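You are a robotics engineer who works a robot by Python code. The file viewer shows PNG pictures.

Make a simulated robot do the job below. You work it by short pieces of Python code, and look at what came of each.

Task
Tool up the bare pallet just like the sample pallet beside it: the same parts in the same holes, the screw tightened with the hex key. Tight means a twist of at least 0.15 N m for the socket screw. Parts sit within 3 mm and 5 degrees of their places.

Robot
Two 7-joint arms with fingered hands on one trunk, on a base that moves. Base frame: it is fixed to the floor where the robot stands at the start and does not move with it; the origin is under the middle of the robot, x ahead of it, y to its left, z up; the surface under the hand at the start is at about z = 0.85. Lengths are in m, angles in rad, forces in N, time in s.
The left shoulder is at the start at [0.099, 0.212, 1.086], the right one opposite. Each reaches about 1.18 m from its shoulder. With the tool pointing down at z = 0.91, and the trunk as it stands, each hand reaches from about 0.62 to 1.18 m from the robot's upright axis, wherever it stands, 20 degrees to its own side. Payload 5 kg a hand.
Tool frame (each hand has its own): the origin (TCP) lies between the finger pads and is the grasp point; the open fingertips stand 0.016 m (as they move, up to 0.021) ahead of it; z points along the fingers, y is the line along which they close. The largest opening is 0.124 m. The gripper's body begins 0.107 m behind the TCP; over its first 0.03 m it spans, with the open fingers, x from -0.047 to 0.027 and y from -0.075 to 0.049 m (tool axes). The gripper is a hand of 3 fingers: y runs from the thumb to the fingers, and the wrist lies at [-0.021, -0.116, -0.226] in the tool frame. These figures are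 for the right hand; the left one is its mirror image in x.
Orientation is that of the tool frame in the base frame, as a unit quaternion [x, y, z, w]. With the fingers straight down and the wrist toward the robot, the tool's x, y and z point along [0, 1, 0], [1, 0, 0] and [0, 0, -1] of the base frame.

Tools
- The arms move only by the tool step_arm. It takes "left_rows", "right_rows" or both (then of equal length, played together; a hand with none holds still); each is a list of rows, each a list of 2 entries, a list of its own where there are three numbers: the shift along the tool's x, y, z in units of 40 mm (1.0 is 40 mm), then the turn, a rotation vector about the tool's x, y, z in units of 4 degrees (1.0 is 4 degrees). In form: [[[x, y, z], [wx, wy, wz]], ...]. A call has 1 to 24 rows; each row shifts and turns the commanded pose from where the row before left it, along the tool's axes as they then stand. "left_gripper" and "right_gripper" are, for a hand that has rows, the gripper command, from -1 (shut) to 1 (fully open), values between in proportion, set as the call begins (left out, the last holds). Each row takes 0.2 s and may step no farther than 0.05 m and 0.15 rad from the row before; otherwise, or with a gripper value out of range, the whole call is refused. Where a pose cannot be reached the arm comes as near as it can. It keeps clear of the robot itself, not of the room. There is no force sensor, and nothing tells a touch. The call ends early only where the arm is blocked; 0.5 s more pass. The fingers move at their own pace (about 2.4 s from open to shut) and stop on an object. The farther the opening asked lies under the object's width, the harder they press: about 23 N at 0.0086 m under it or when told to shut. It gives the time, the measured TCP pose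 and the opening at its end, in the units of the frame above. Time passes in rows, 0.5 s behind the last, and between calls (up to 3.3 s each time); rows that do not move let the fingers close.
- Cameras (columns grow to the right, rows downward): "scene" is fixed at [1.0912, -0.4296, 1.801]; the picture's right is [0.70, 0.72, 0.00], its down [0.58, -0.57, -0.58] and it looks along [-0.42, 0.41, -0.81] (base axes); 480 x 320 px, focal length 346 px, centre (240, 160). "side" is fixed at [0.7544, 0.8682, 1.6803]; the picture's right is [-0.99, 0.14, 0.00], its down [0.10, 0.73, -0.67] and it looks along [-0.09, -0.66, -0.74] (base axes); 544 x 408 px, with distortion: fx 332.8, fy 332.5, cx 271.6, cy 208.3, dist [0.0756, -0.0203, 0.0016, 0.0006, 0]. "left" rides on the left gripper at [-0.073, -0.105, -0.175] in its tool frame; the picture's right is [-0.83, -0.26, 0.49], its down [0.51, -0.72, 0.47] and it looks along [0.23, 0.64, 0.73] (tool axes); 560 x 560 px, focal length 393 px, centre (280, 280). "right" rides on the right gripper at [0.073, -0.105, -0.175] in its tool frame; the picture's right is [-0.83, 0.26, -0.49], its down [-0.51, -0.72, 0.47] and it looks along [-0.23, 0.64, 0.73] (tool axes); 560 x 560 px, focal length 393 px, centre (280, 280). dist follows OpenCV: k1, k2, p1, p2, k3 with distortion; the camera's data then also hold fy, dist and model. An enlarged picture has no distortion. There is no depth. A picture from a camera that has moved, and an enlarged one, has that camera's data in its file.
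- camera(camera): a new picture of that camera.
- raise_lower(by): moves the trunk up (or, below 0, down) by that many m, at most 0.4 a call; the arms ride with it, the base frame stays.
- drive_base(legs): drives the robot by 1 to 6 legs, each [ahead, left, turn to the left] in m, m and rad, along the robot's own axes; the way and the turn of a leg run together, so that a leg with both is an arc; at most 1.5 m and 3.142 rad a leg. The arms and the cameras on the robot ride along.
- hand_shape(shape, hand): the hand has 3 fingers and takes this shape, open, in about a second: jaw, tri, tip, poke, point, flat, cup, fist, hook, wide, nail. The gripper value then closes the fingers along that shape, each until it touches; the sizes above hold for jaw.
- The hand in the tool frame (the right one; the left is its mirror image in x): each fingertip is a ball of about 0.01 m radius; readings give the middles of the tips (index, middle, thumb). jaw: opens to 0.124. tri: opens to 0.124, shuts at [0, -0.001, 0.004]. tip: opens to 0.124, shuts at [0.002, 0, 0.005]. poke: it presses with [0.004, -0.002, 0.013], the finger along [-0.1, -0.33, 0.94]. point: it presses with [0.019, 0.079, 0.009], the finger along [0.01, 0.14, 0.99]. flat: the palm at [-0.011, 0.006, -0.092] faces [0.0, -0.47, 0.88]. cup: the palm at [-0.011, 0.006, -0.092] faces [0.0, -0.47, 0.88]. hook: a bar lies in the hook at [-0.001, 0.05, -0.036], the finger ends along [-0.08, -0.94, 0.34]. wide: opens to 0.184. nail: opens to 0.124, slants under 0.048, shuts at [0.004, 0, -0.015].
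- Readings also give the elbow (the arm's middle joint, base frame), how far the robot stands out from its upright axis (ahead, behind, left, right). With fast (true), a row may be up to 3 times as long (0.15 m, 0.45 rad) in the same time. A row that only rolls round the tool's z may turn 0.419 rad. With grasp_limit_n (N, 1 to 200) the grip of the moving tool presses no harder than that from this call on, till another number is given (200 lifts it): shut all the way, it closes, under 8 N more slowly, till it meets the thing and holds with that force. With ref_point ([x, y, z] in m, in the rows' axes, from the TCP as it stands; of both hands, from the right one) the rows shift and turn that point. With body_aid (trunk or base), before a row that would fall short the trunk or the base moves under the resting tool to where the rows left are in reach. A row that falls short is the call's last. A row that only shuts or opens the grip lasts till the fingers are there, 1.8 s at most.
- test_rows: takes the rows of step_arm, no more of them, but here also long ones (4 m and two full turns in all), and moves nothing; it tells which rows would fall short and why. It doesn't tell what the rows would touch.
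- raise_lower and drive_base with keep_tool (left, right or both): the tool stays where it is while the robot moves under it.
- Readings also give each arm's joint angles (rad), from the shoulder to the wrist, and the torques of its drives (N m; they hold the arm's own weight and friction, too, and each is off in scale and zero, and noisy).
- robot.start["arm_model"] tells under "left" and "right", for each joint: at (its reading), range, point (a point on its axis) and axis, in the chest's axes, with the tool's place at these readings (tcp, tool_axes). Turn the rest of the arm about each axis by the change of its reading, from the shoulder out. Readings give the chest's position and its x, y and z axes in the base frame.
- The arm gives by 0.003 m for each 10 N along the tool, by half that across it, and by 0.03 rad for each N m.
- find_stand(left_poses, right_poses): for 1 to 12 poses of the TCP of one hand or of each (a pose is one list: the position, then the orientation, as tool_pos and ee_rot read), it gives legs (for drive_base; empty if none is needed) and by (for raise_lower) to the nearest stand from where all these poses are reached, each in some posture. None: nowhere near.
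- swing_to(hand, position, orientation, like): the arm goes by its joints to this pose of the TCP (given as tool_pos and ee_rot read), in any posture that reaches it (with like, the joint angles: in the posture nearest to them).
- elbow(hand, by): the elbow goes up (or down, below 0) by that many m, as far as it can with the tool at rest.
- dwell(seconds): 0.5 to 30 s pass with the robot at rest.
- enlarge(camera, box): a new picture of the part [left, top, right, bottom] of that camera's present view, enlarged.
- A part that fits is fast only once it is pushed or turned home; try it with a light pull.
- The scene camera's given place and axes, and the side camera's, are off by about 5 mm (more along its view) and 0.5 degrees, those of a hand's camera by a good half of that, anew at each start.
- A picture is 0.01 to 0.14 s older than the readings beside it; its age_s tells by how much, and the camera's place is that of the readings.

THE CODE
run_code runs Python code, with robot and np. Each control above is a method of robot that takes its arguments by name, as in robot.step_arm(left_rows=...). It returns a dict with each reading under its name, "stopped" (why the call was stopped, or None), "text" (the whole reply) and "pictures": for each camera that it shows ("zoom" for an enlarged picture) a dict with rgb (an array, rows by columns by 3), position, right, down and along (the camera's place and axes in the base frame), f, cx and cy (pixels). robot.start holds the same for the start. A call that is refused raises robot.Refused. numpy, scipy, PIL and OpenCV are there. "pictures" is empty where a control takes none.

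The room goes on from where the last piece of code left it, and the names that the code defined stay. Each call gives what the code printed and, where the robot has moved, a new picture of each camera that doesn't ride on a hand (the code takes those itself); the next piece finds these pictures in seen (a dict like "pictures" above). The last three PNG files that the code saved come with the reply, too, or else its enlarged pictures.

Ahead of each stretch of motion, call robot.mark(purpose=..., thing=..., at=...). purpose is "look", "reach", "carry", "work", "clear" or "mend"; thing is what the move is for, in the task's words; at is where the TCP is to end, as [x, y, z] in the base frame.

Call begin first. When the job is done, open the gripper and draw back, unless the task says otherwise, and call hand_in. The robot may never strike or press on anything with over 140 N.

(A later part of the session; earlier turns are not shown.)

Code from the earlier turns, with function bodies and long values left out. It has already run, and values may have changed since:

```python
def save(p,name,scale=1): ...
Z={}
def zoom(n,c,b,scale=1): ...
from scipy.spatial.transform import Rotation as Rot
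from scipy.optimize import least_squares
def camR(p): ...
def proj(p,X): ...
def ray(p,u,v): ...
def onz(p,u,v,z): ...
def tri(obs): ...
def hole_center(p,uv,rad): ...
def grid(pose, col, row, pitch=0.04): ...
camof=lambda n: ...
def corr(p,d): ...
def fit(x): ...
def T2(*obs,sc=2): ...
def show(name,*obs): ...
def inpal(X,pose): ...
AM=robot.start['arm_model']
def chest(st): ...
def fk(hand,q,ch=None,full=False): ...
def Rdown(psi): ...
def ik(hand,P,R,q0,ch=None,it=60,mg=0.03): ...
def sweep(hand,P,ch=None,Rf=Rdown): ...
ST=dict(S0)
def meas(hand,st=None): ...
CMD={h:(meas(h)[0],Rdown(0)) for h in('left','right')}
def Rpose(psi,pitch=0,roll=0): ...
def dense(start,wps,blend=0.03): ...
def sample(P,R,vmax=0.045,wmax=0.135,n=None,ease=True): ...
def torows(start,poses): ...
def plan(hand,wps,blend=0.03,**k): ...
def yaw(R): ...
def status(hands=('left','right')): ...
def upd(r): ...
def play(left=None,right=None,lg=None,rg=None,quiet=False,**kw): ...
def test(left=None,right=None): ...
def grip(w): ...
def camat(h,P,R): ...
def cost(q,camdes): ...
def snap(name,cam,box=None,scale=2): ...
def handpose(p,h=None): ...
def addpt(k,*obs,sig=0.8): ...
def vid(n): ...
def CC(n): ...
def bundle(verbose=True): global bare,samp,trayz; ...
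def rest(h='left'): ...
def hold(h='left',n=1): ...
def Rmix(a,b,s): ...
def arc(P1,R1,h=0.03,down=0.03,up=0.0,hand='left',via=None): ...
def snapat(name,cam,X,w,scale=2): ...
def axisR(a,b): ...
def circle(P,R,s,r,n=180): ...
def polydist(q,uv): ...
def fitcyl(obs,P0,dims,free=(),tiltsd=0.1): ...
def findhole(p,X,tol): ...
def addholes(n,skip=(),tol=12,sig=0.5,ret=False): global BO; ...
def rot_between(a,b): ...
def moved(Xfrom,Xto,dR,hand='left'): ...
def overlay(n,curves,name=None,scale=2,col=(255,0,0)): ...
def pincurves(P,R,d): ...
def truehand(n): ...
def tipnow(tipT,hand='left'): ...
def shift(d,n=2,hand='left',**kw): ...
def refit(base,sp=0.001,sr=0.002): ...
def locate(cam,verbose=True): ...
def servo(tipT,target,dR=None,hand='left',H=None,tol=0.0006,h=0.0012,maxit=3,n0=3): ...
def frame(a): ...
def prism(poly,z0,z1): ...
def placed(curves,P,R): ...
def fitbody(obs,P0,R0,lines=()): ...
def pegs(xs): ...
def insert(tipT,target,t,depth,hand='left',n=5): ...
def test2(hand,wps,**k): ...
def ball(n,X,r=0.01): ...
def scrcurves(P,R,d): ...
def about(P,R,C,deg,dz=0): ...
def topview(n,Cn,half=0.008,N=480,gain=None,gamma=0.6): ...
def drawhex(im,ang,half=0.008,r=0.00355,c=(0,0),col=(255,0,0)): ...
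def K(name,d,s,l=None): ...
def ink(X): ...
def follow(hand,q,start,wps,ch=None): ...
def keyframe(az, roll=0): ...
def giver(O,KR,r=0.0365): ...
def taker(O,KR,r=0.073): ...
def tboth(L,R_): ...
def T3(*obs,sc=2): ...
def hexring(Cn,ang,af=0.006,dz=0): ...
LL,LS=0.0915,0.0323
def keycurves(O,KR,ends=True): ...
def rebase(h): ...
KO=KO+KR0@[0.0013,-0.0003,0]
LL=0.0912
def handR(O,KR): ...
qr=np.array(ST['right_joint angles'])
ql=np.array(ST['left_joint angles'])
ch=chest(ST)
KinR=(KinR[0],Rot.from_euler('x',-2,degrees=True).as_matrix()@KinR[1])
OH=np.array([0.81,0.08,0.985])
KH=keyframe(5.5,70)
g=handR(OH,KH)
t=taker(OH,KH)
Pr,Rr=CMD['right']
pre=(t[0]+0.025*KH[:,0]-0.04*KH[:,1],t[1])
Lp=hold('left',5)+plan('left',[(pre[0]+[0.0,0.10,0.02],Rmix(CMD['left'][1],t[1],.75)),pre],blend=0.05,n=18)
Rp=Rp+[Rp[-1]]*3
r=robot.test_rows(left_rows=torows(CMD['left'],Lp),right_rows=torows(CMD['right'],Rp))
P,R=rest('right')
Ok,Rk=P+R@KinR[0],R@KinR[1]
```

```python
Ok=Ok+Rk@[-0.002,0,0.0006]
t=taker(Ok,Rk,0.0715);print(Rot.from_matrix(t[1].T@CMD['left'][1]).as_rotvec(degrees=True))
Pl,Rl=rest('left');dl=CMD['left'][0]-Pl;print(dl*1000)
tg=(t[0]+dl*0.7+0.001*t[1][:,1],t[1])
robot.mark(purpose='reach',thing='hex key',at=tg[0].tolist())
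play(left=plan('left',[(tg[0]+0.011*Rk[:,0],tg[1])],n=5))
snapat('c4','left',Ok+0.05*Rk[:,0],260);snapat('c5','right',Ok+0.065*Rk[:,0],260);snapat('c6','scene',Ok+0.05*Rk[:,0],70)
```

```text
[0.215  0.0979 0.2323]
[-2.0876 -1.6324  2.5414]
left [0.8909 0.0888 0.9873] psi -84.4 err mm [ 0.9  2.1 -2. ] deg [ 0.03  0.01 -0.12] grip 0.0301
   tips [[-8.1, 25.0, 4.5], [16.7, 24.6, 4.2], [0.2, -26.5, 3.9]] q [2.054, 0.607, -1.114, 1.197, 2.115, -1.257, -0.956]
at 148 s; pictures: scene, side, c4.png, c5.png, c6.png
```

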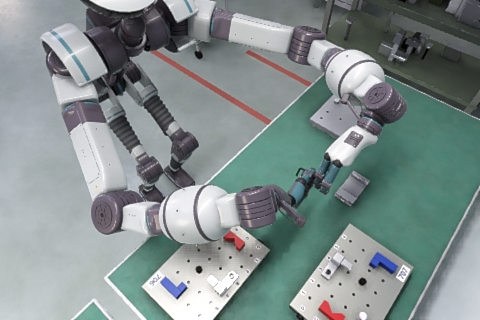

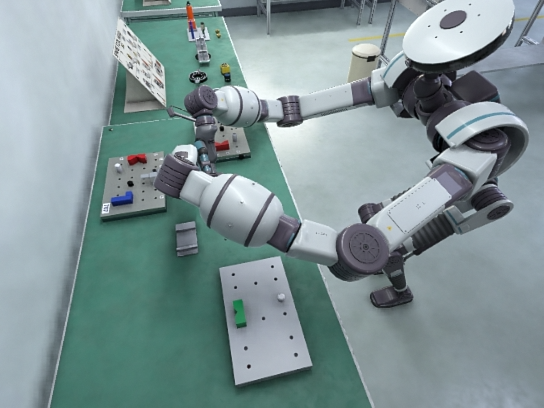

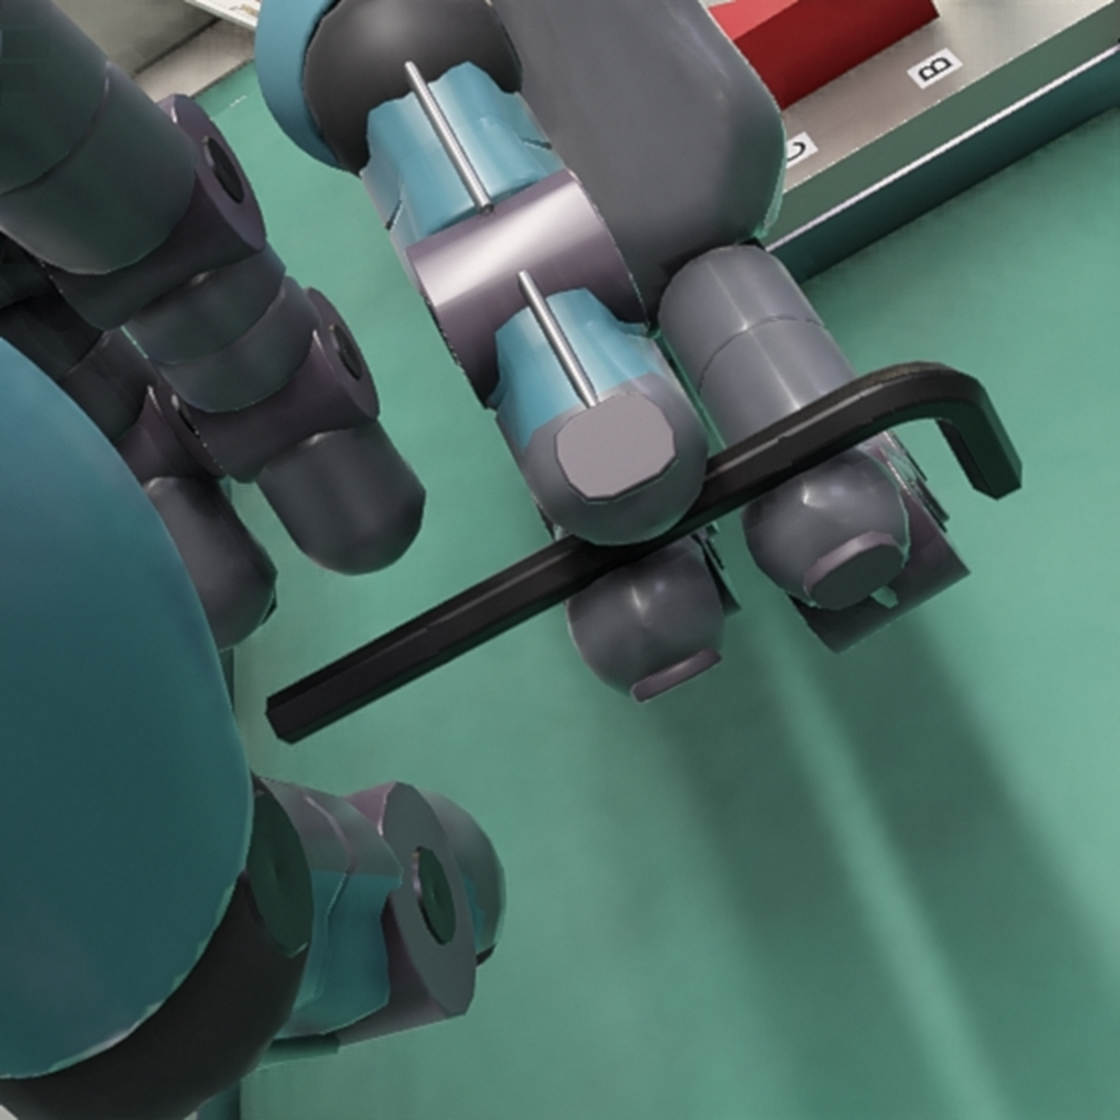

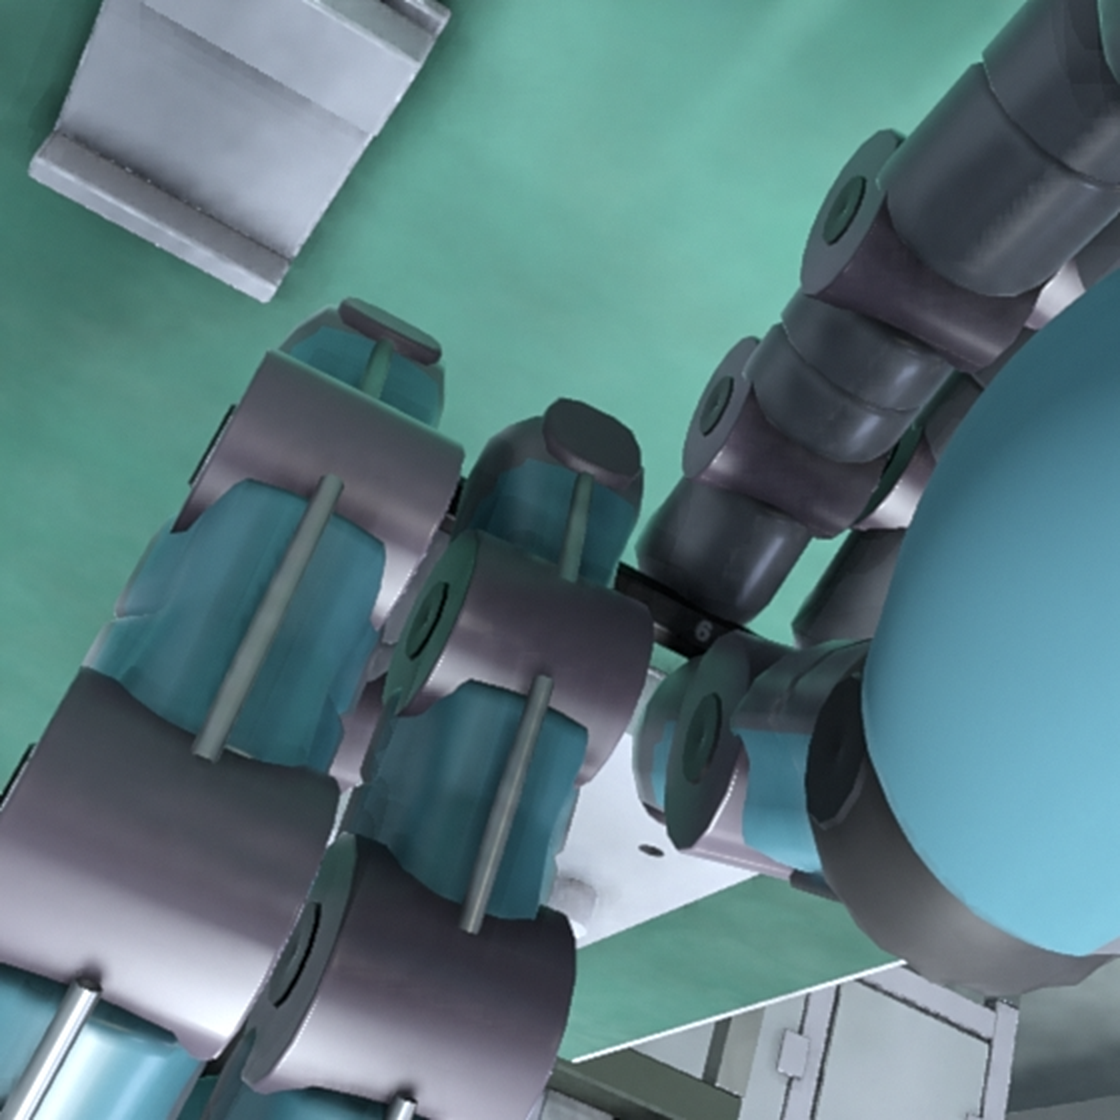

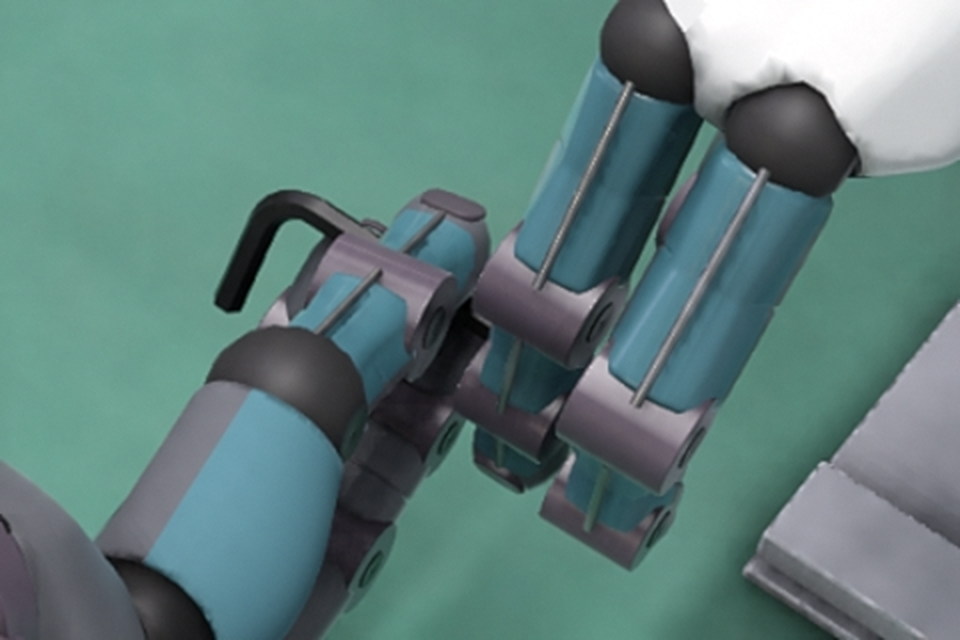

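```python
Xt,e=T3(('c5',700,740),('c6',435,325));print('right thumb IP disc in key',Rk.T@(Xt-Ok)*1000,e)
Pb,Rb=handpose(Z['b2'],'right')
for nm,o in(('DIP',(('b1',203,523),('b2',675,187))),('PIP',(('b1',24,408),('b2',793,12))),('thumbIP',(('b1',666,264),('b2',602,709)))):
    X,e=T3(*o);print(nm,Rb.T@(X-Pb)*1000,e)
Pl,Rl=rest('left');print('left TCP in key',Rk.T@(Pl-Ok)*1000)
tips=[Pl+Rl@np.array(t) for t in ST['left_fingertips']]
overlay('c4',keycurves(Ok,Rk)+[ball('c4',t) for t in tips],name='o1');overlay('c6',keycurves(Ok,Rk)+[ball('c6',t) for t in tips],name='o2');overlay('c5',keycurves(Ok,Rk)+[ball('c5',t) for t in tips],name='o3')
```

```text
right thumb IP disc in key [ 49.2021 -14.1986 -28.8942] 0.001103709275217101
DIP [ 21.1379  30.9564 -11.209 ] 3.434850712790875e-05
PIP [ 24.0608  39.5995 -40.4232] 0.00043011805803241167
thumbIP [ 13.5668 -38.9332 -19.8378] 6.9663537029814e-05
left TCP in key [82.753  -4.857   0.3739]
at 148 s; pictures: o1.png, o2.png, o3.png
```

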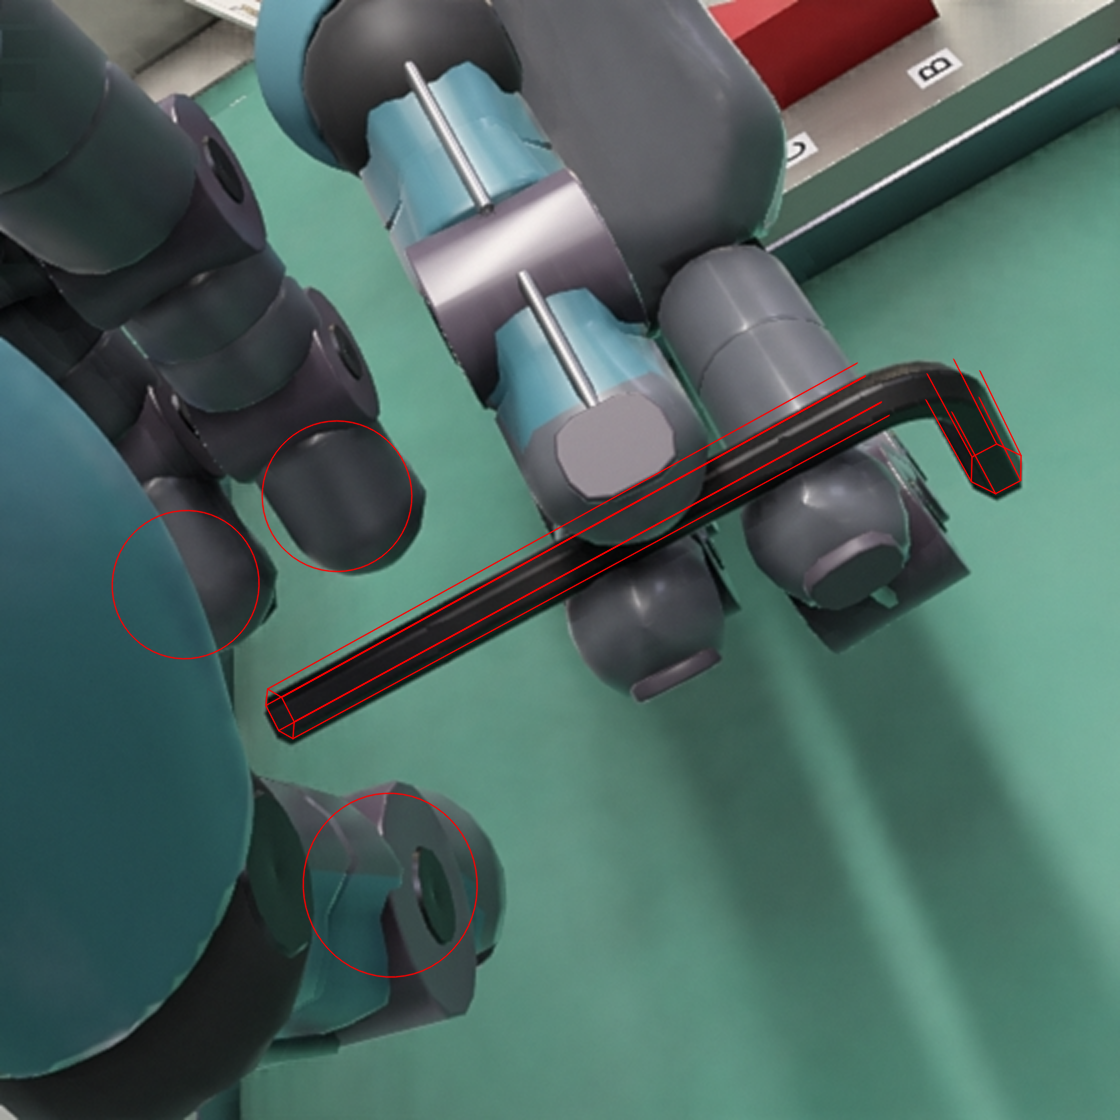

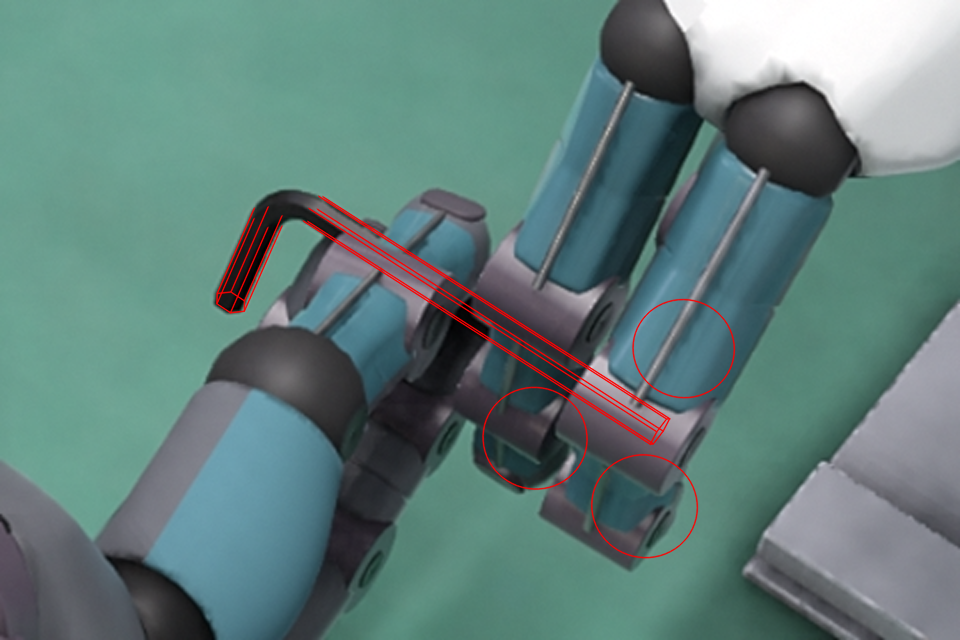

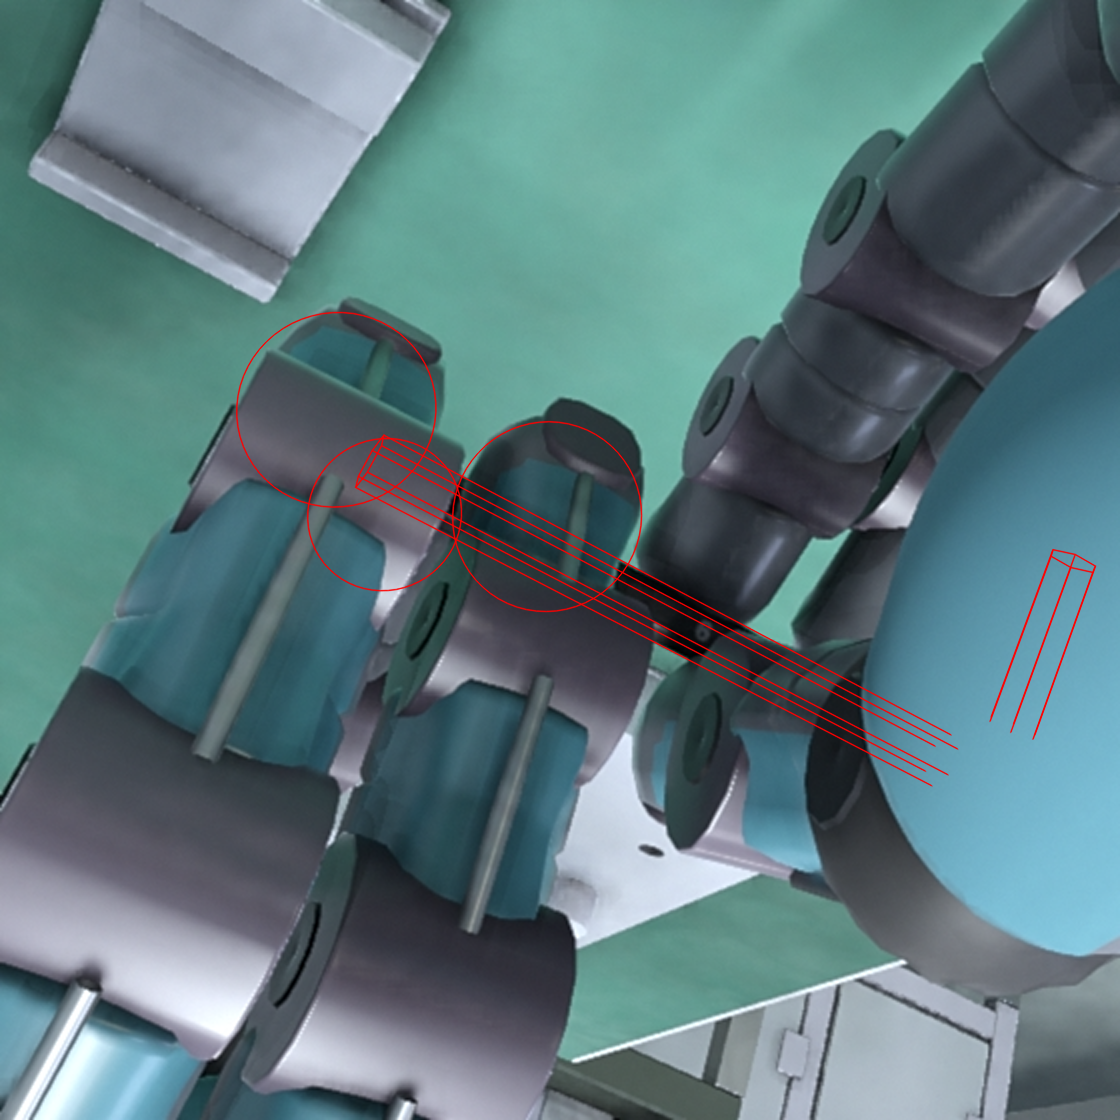

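```python
shift(Rk@[-0.0103,0.0005,-0.0008],n=3)
Pl,Rl=rest('left');print('left TCP in key',Rk.T@(Pl-Ok)*1000)
P,R=rest('right');print(Rk.T@(P+R@KinR[0]-Ok)*1000)
snapat('c7','left',Ok+0.05*Rk[:,0],260,0);snapat('c8','scene',Ok+0.05*Rk[:,0],70)
tips=[Pl+Rl@np.array(t) for t in ST['left_fingertips']]
overlay('c7',keycurves(Ok,Rk)+[ball('c7',t) for t in tips],name='o1')
```

```text
left TCP in key [71.6602 -3.335  -0.5083]
[ 2.0059  0.12   -0.6491]
at 149 s; pictures: scene, side, c8.png, o1.png
```

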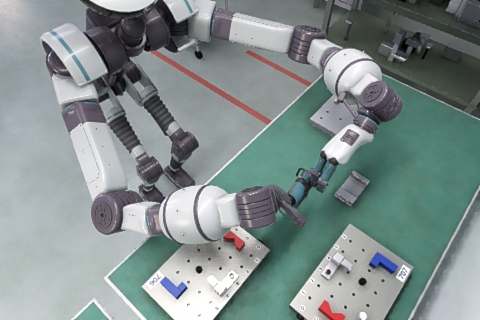

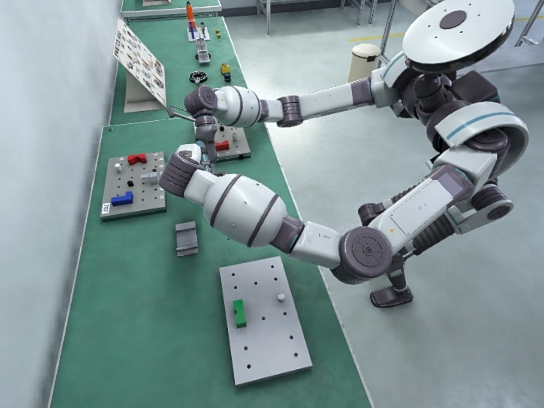

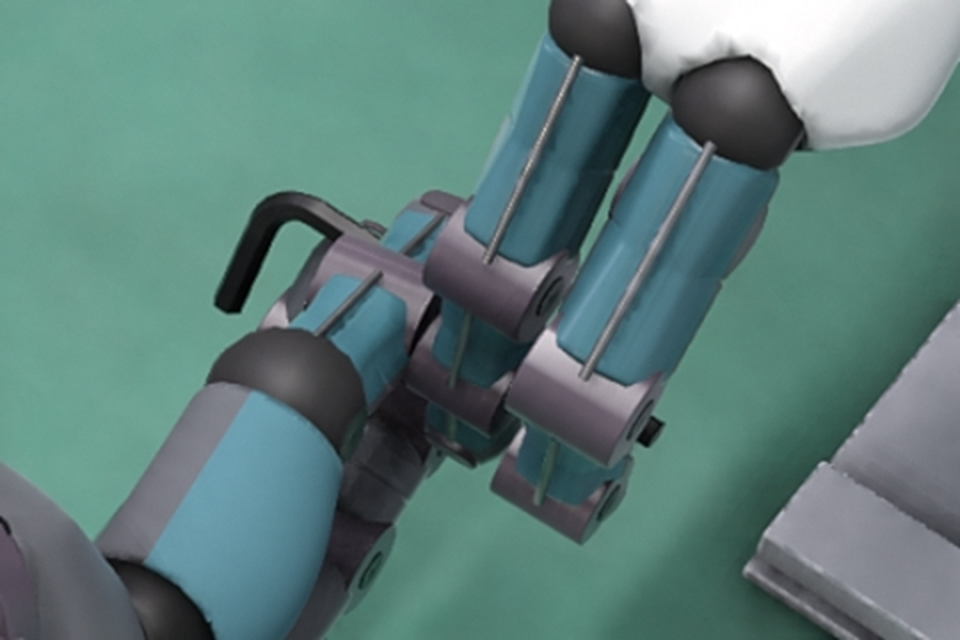

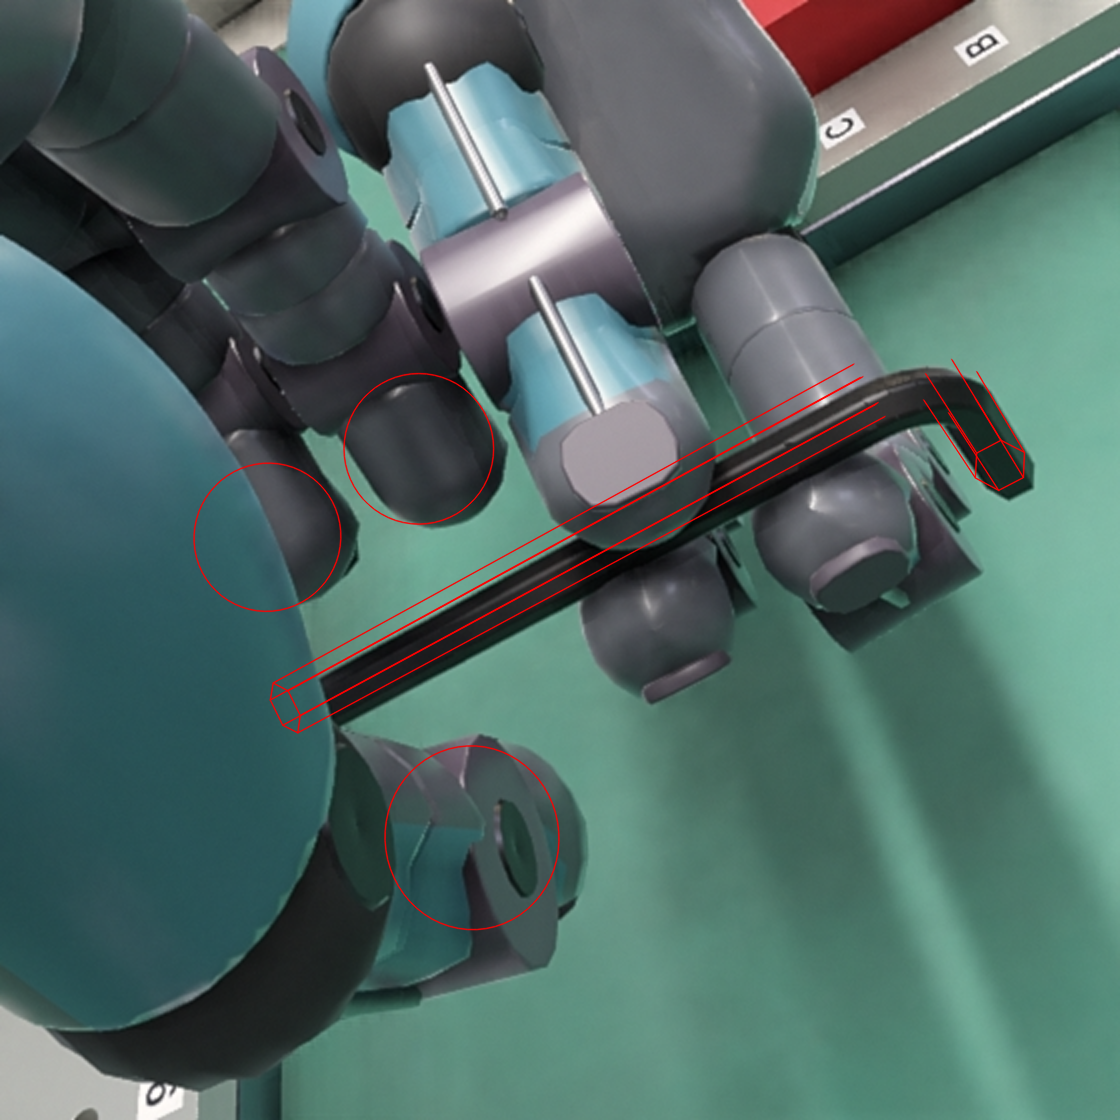

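```python
play(left=hold('left',1),lg=-1,grasp_limit_n=14)
status(['right'])
Pl,Rl=rest('left')
snapat('c9','left',Ok+0.05*Rk[:,0],260,0);snapat('c10','scene',Ok+0.05*Rk[:,0],70);snapat('c11','right',Ok+0.06*Rk[:,0],200)
overlay('c9',keycurves(Ok,Rk),name='o1')
```

```text
left [0.8798 0.0854 0.9875] psi -84.2 err mm [-0.1  0.7 -1.6] deg [-0.09  0.13 -0.03] grip 0.0011
   tips [[-9.5, 8.3, 6.1], [15.9, 9.3, 4.9], [-0.2, -12.8, 3.3]] q [2.046, 0.625, -1.11, 1.241, 2.11, -1.243, -0.934]
right [0.8467 0.0786 0.9799] psi -158.7 err mm [ 1.1 -0.2 -0.6] deg [-0.17  0.19  0.25] grip 0.0028
   tips [[9.1, 8.2, 5.0], [-16.0, 9.2, 4.8], [0.0, -13.7, 3.1]] q [1.728, 0.367, -0.696, 1.388, -1.459, 1.517, -0.831]
at 151 s; pictures: scene, side, c10.png, c11.png, o1.png
```

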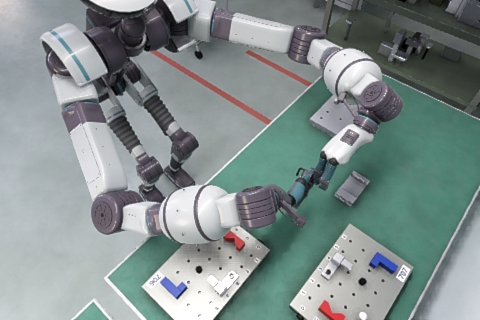

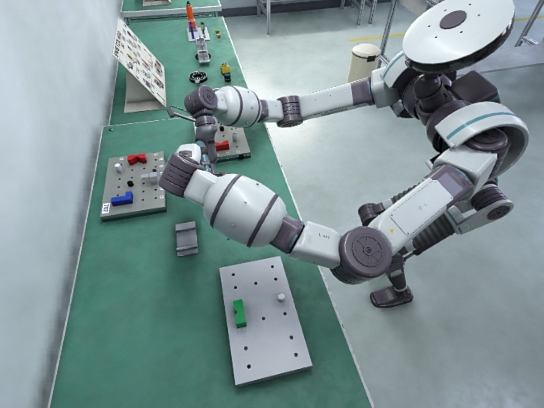

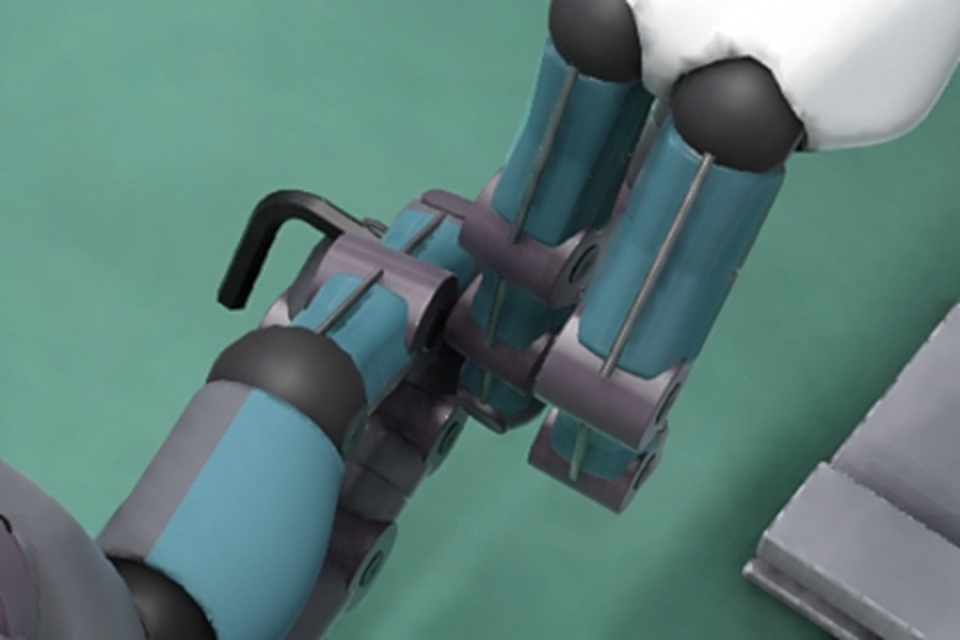

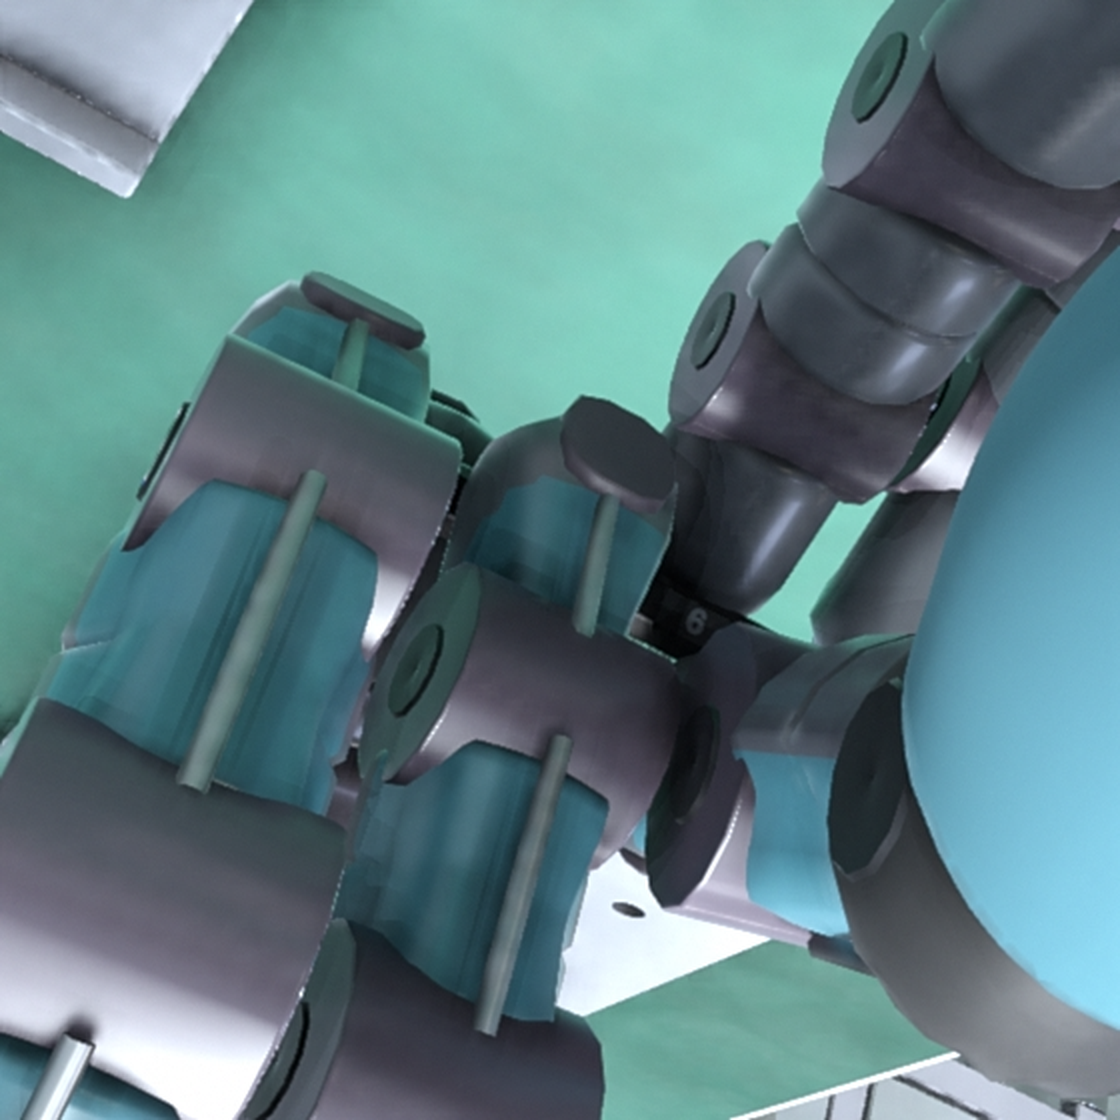

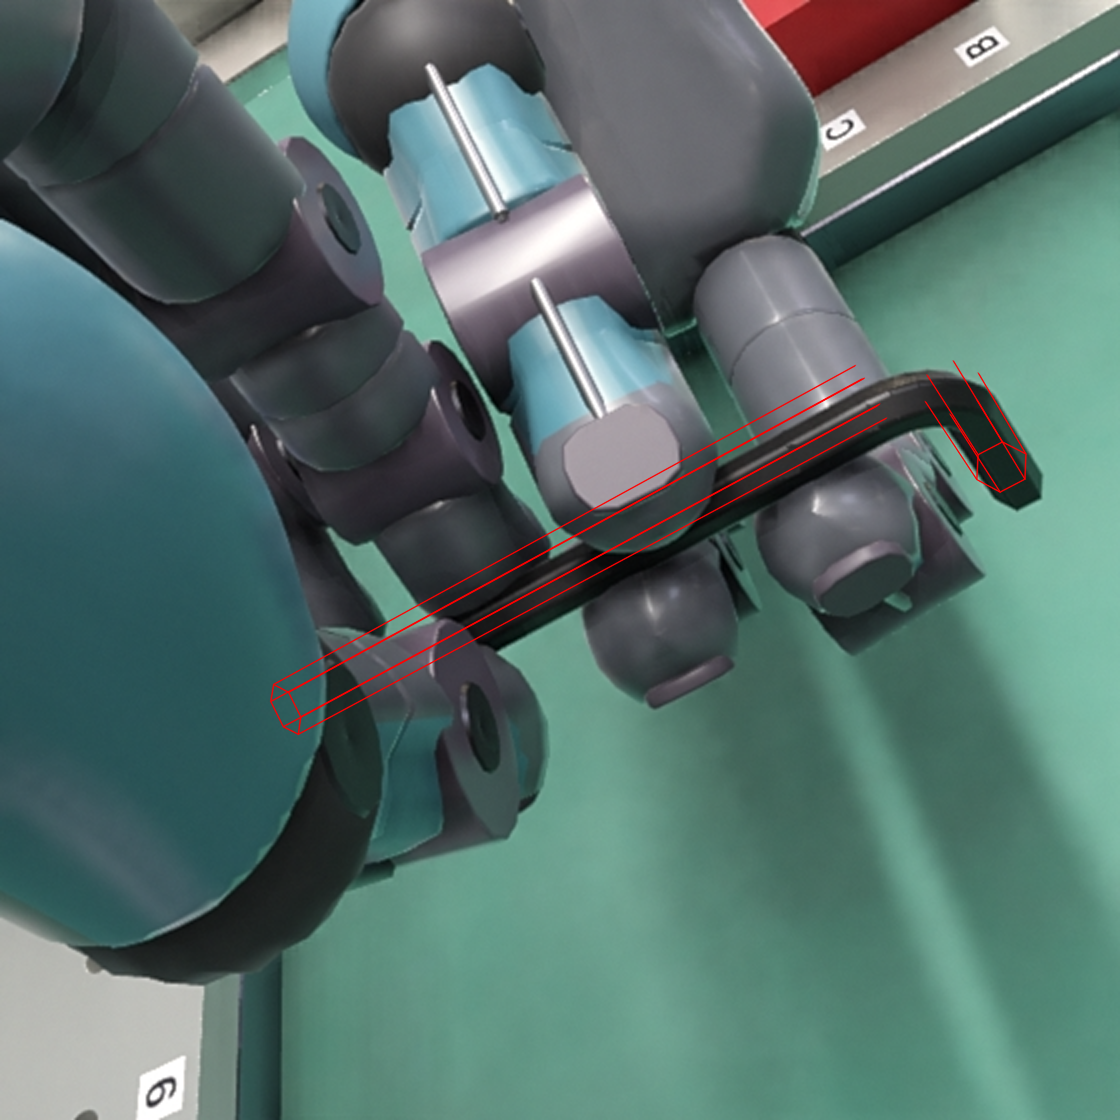

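```python
robot.mark(purpose='clear',thing='hex key',at=(CMD['right'][0]+[0,-0.05,0]).tolist())
play(right=hold('right',1),rg=grip(0.022))
status(['left'])
snapat('d0','left',Ok+0.04*Rk[:,0],260,0);snapat('d1','scene',Ok+0.05*Rk[:,0],70)
overlay('d0',keycurves(Ok,Rk),name='o1')
```

```text
right [0.8468 0.0782 0.9799] psi -155.4 err mm [ 1.2 -0.6 -0.6] deg [-0.17  0.03  0.25] grip 0.021
   tips [[8.8, 19.7, 5.2], [-17.1, 20.6, 4.8], [-0.6, -22.8, 4.7]] q [1.728, 0.367, -0.696, 1.388, -1.459, 1.517, -0.833]
left [0.8798 0.0857 0.9874] psi -84.4 err mm [-0.1  1.  -1.7] deg [-0.08  0.11 -0.15] grip 0.0011
   tips [[-7.8, 8.1, 5.4], [16.0, 9.0, 4.2], [-0.2, -12.8, 3.3]] q [2.046, 0.625, -1.11, 1.241, 2.11, -1.243, -0.934]
at 152 s; pictures: scene, side, d1.png, o1.png
```

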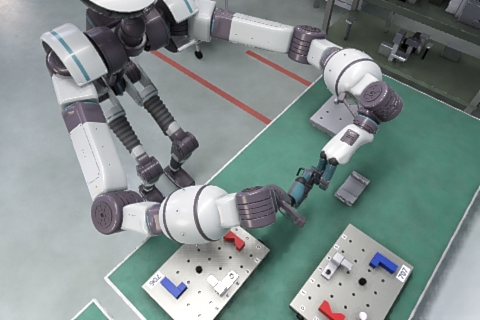

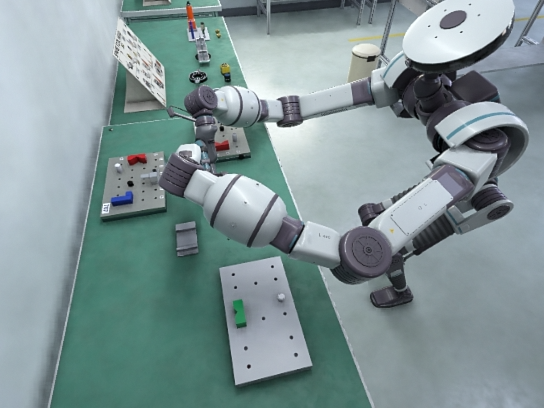

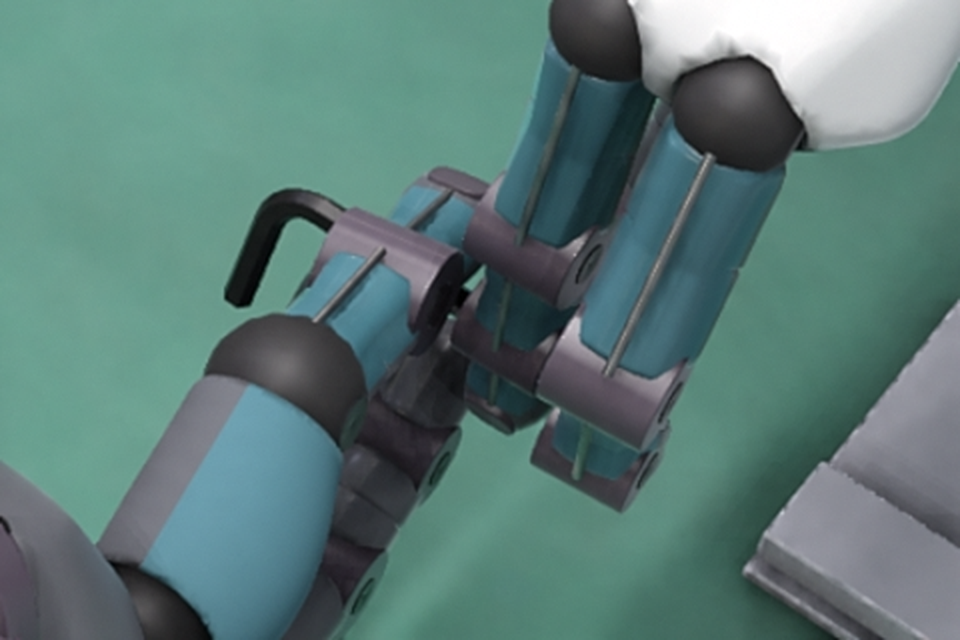

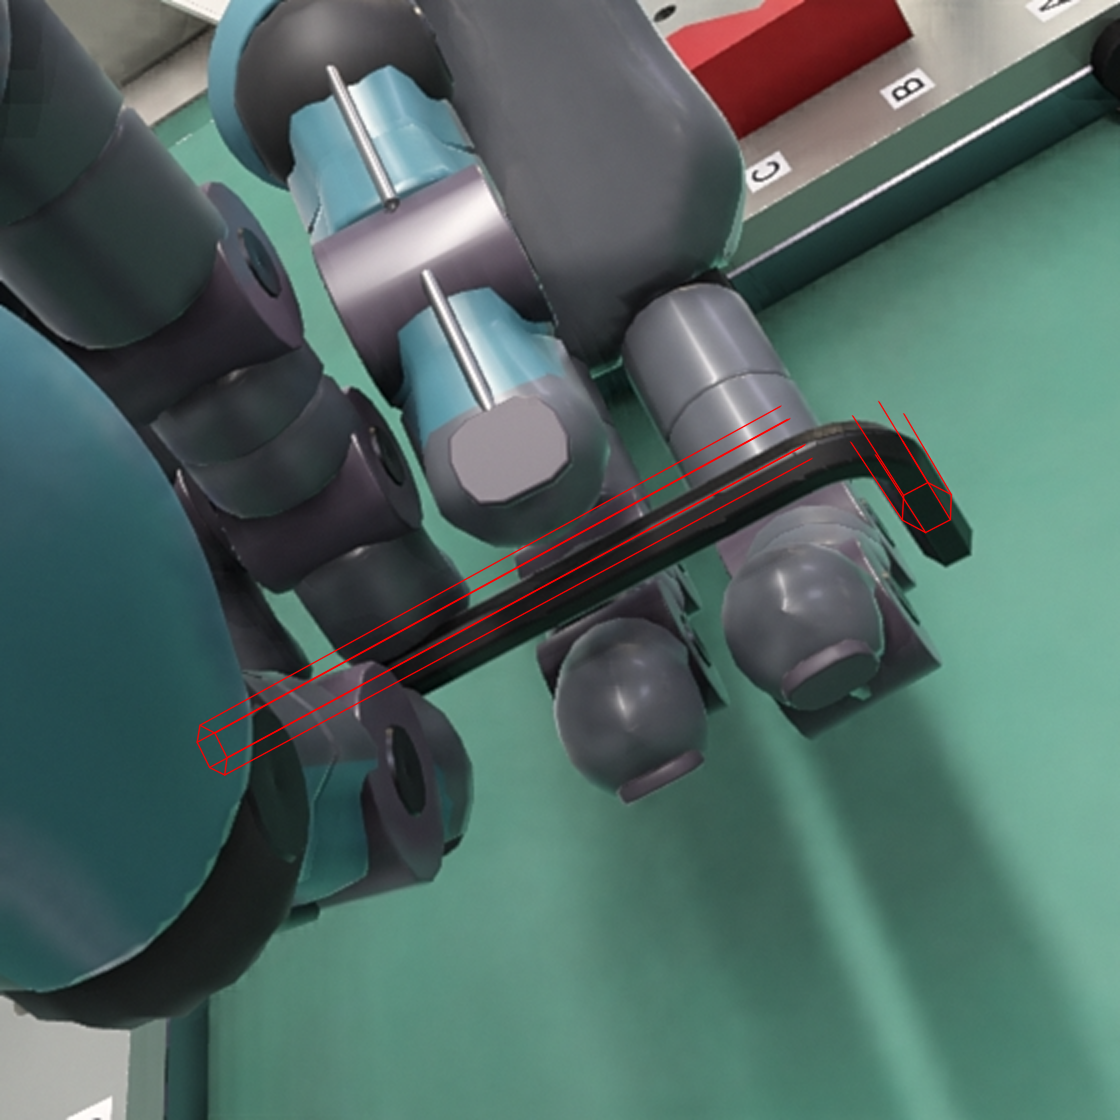

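```python
from scipy.spatial import ConvexHull
from scipy.ndimage import map_coordinates,gaussian_filter
def keysil(p,O,KR,smax=None,amax=None):
    """silhouette samples in key coords, with image normals"""
    rv=0.006/np.sqrt(3);ang=np.radians(60*np.arange(6));out=[]
    for arm,(lo,hi,L) in(('a',(0.010,amax or LL,LL)),('s',(0.010,smax or LS,LS))):
        ring=np.array([[0,rv*np.cos(t),rv*np.sin(t)] if arm=='a' else [rv*np.cos(t),0,rv*np.sin(t)] for t in ang]);ax=np.array([1.,0,0] if arm=='a' else [0,1.,0])
        V=np.r_[ring+lo*ax,ring+hi*ax];uv=proj(p,O+V@KR.T);hv=ConvexHull(uv).vertices
        for i,j in zip(hv,np.roll(hv,-1)):
            if i<6 and j<6:continue
            if i>=6 and j>=6 and hi<L:continue
            d=uv[j]-uv[i];n=np.array([d[1],-d[0]])/np.linalg.norm(d)
            if n@(uv[i]-uv.mean(0))<0:n=-n
            m=max(3,int(np.linalg.norm(V[j]-V[i])/0.0015))
            for s in(np.arange(m)+.5)/m:out.append((V[i]+(V[j]-V[i])*s,n))
    return out
def fitkey(names,O,KR,win=(3,1.5,0.8,0.5),sp=0.003,sr=0.1,smax=None,amax=None,dark=70,verbose=True,only=None):
    O0,KR0_=O,KR;cams={n:CC(n) for n in names};G={n:gaussian_filter(np.asarray(Z[n]['rgb']).astype(float).max(2),0.7) for n in names}
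    x=np.zeros(6);un=lambda x:(O0+x[:3],Rot.from_rotvec(x[3:]).as_matrix()@KR0_)
    for w in win:
        O,KR=un(x);ob=[]
        for n in names:
            p=cams[n];ppm=p['f']/np.linalg.norm(O-p['position'])/1000;A=[]
            for X,nr in keysil(p,O,KR,smax,amax):
                if only and n in only and not only[n](X):continue
                uv=proj(p,O+KR@X)[0];ts=np.arange(-w*ppm-3,w*ppm+3,0.25);q=uv+ts[:,None]*nr-0.5
                if q.min()<1 or q[:,0].max()>G[n].shape[1]-2 or q[:,1].max()>G[n].shape[0]-2:continue
                g=map_coordinates(G[n],[q[:,1],q[:,0]],order=1);dg=g[16:]-g[:-16];sc=np.where(g[:-16]<dark,dg,0);k=np.argmax(sc)
                if sc[k]<30 or k in(0,len(sc)-1):continue
                seg=g[k:k+17];mid=(seg[0]+seg[-1])/2;kk=k+np.argmax(seg>mid);tt=ts[kk-1]+0.25*(mid-g[kk-1])/max(g[kk]-g[kk-1],1e-6)
                A.append(np.r_[X,nr,uv+tt*nr])
            if A:ob.append((n,np.array(A),ppm))
        def f(x):
            O,KR=un(x)
            return np.r_[np.concatenate([((proj(cams[n],O+A[:,:3]@KR.T)-A[:,5:7])*A[:,3:5]).sum(1)/ppm/(w/6) for n,A,ppm in ob]),x[:3]/sp,x[3:]/sr]
        s=least_squares(f,x,x_scale=[.001]*3+[.03]*3,loss='cauchy');x=s.x
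    if verbose:print([(n,len(A)) for n,A,_ in ob],'med res mm %.2f'%(np.median(np.abs(s.fun[:-6]))*w/6),'shift',(x[:3]*1000).round(2),'rot',np.degrees(x[3:]).round(2))
    return un(x)
Ok2,Rk2=fitkey(['d0','d1'],Ok+Rk@[-0.0005,0,0.002],Rk@Rot.from_euler('x',4,degrees=True).as_matrix())
overlay('d0',keycurves(Ok2,Rk2),name='o1');overlay('d1',keycurves(Ok2,Rk2),name='o2')
Pl,Rl=rest('left');KinL=(Rl.T@(Ok2-Pl),Rl.T@Rk2);print(KinL[0]*1000,'\n',KinL[1])
```

```text
[('d0', 99), ('d1', 42)] med res mm 0.15 shift [ 0.47  0.47 -1.86] rot [-1.    0.   -0.75]
[-71.722   -3.5369   4.8722] 
 [[ 0.9999 -0.0049  0.0127]
 [ 0.0124 -0.055  -0.9984]
 [ 0.0056  0.9985 -0.0549]]
at 152 s; pictures: o1.png, o2.png
```

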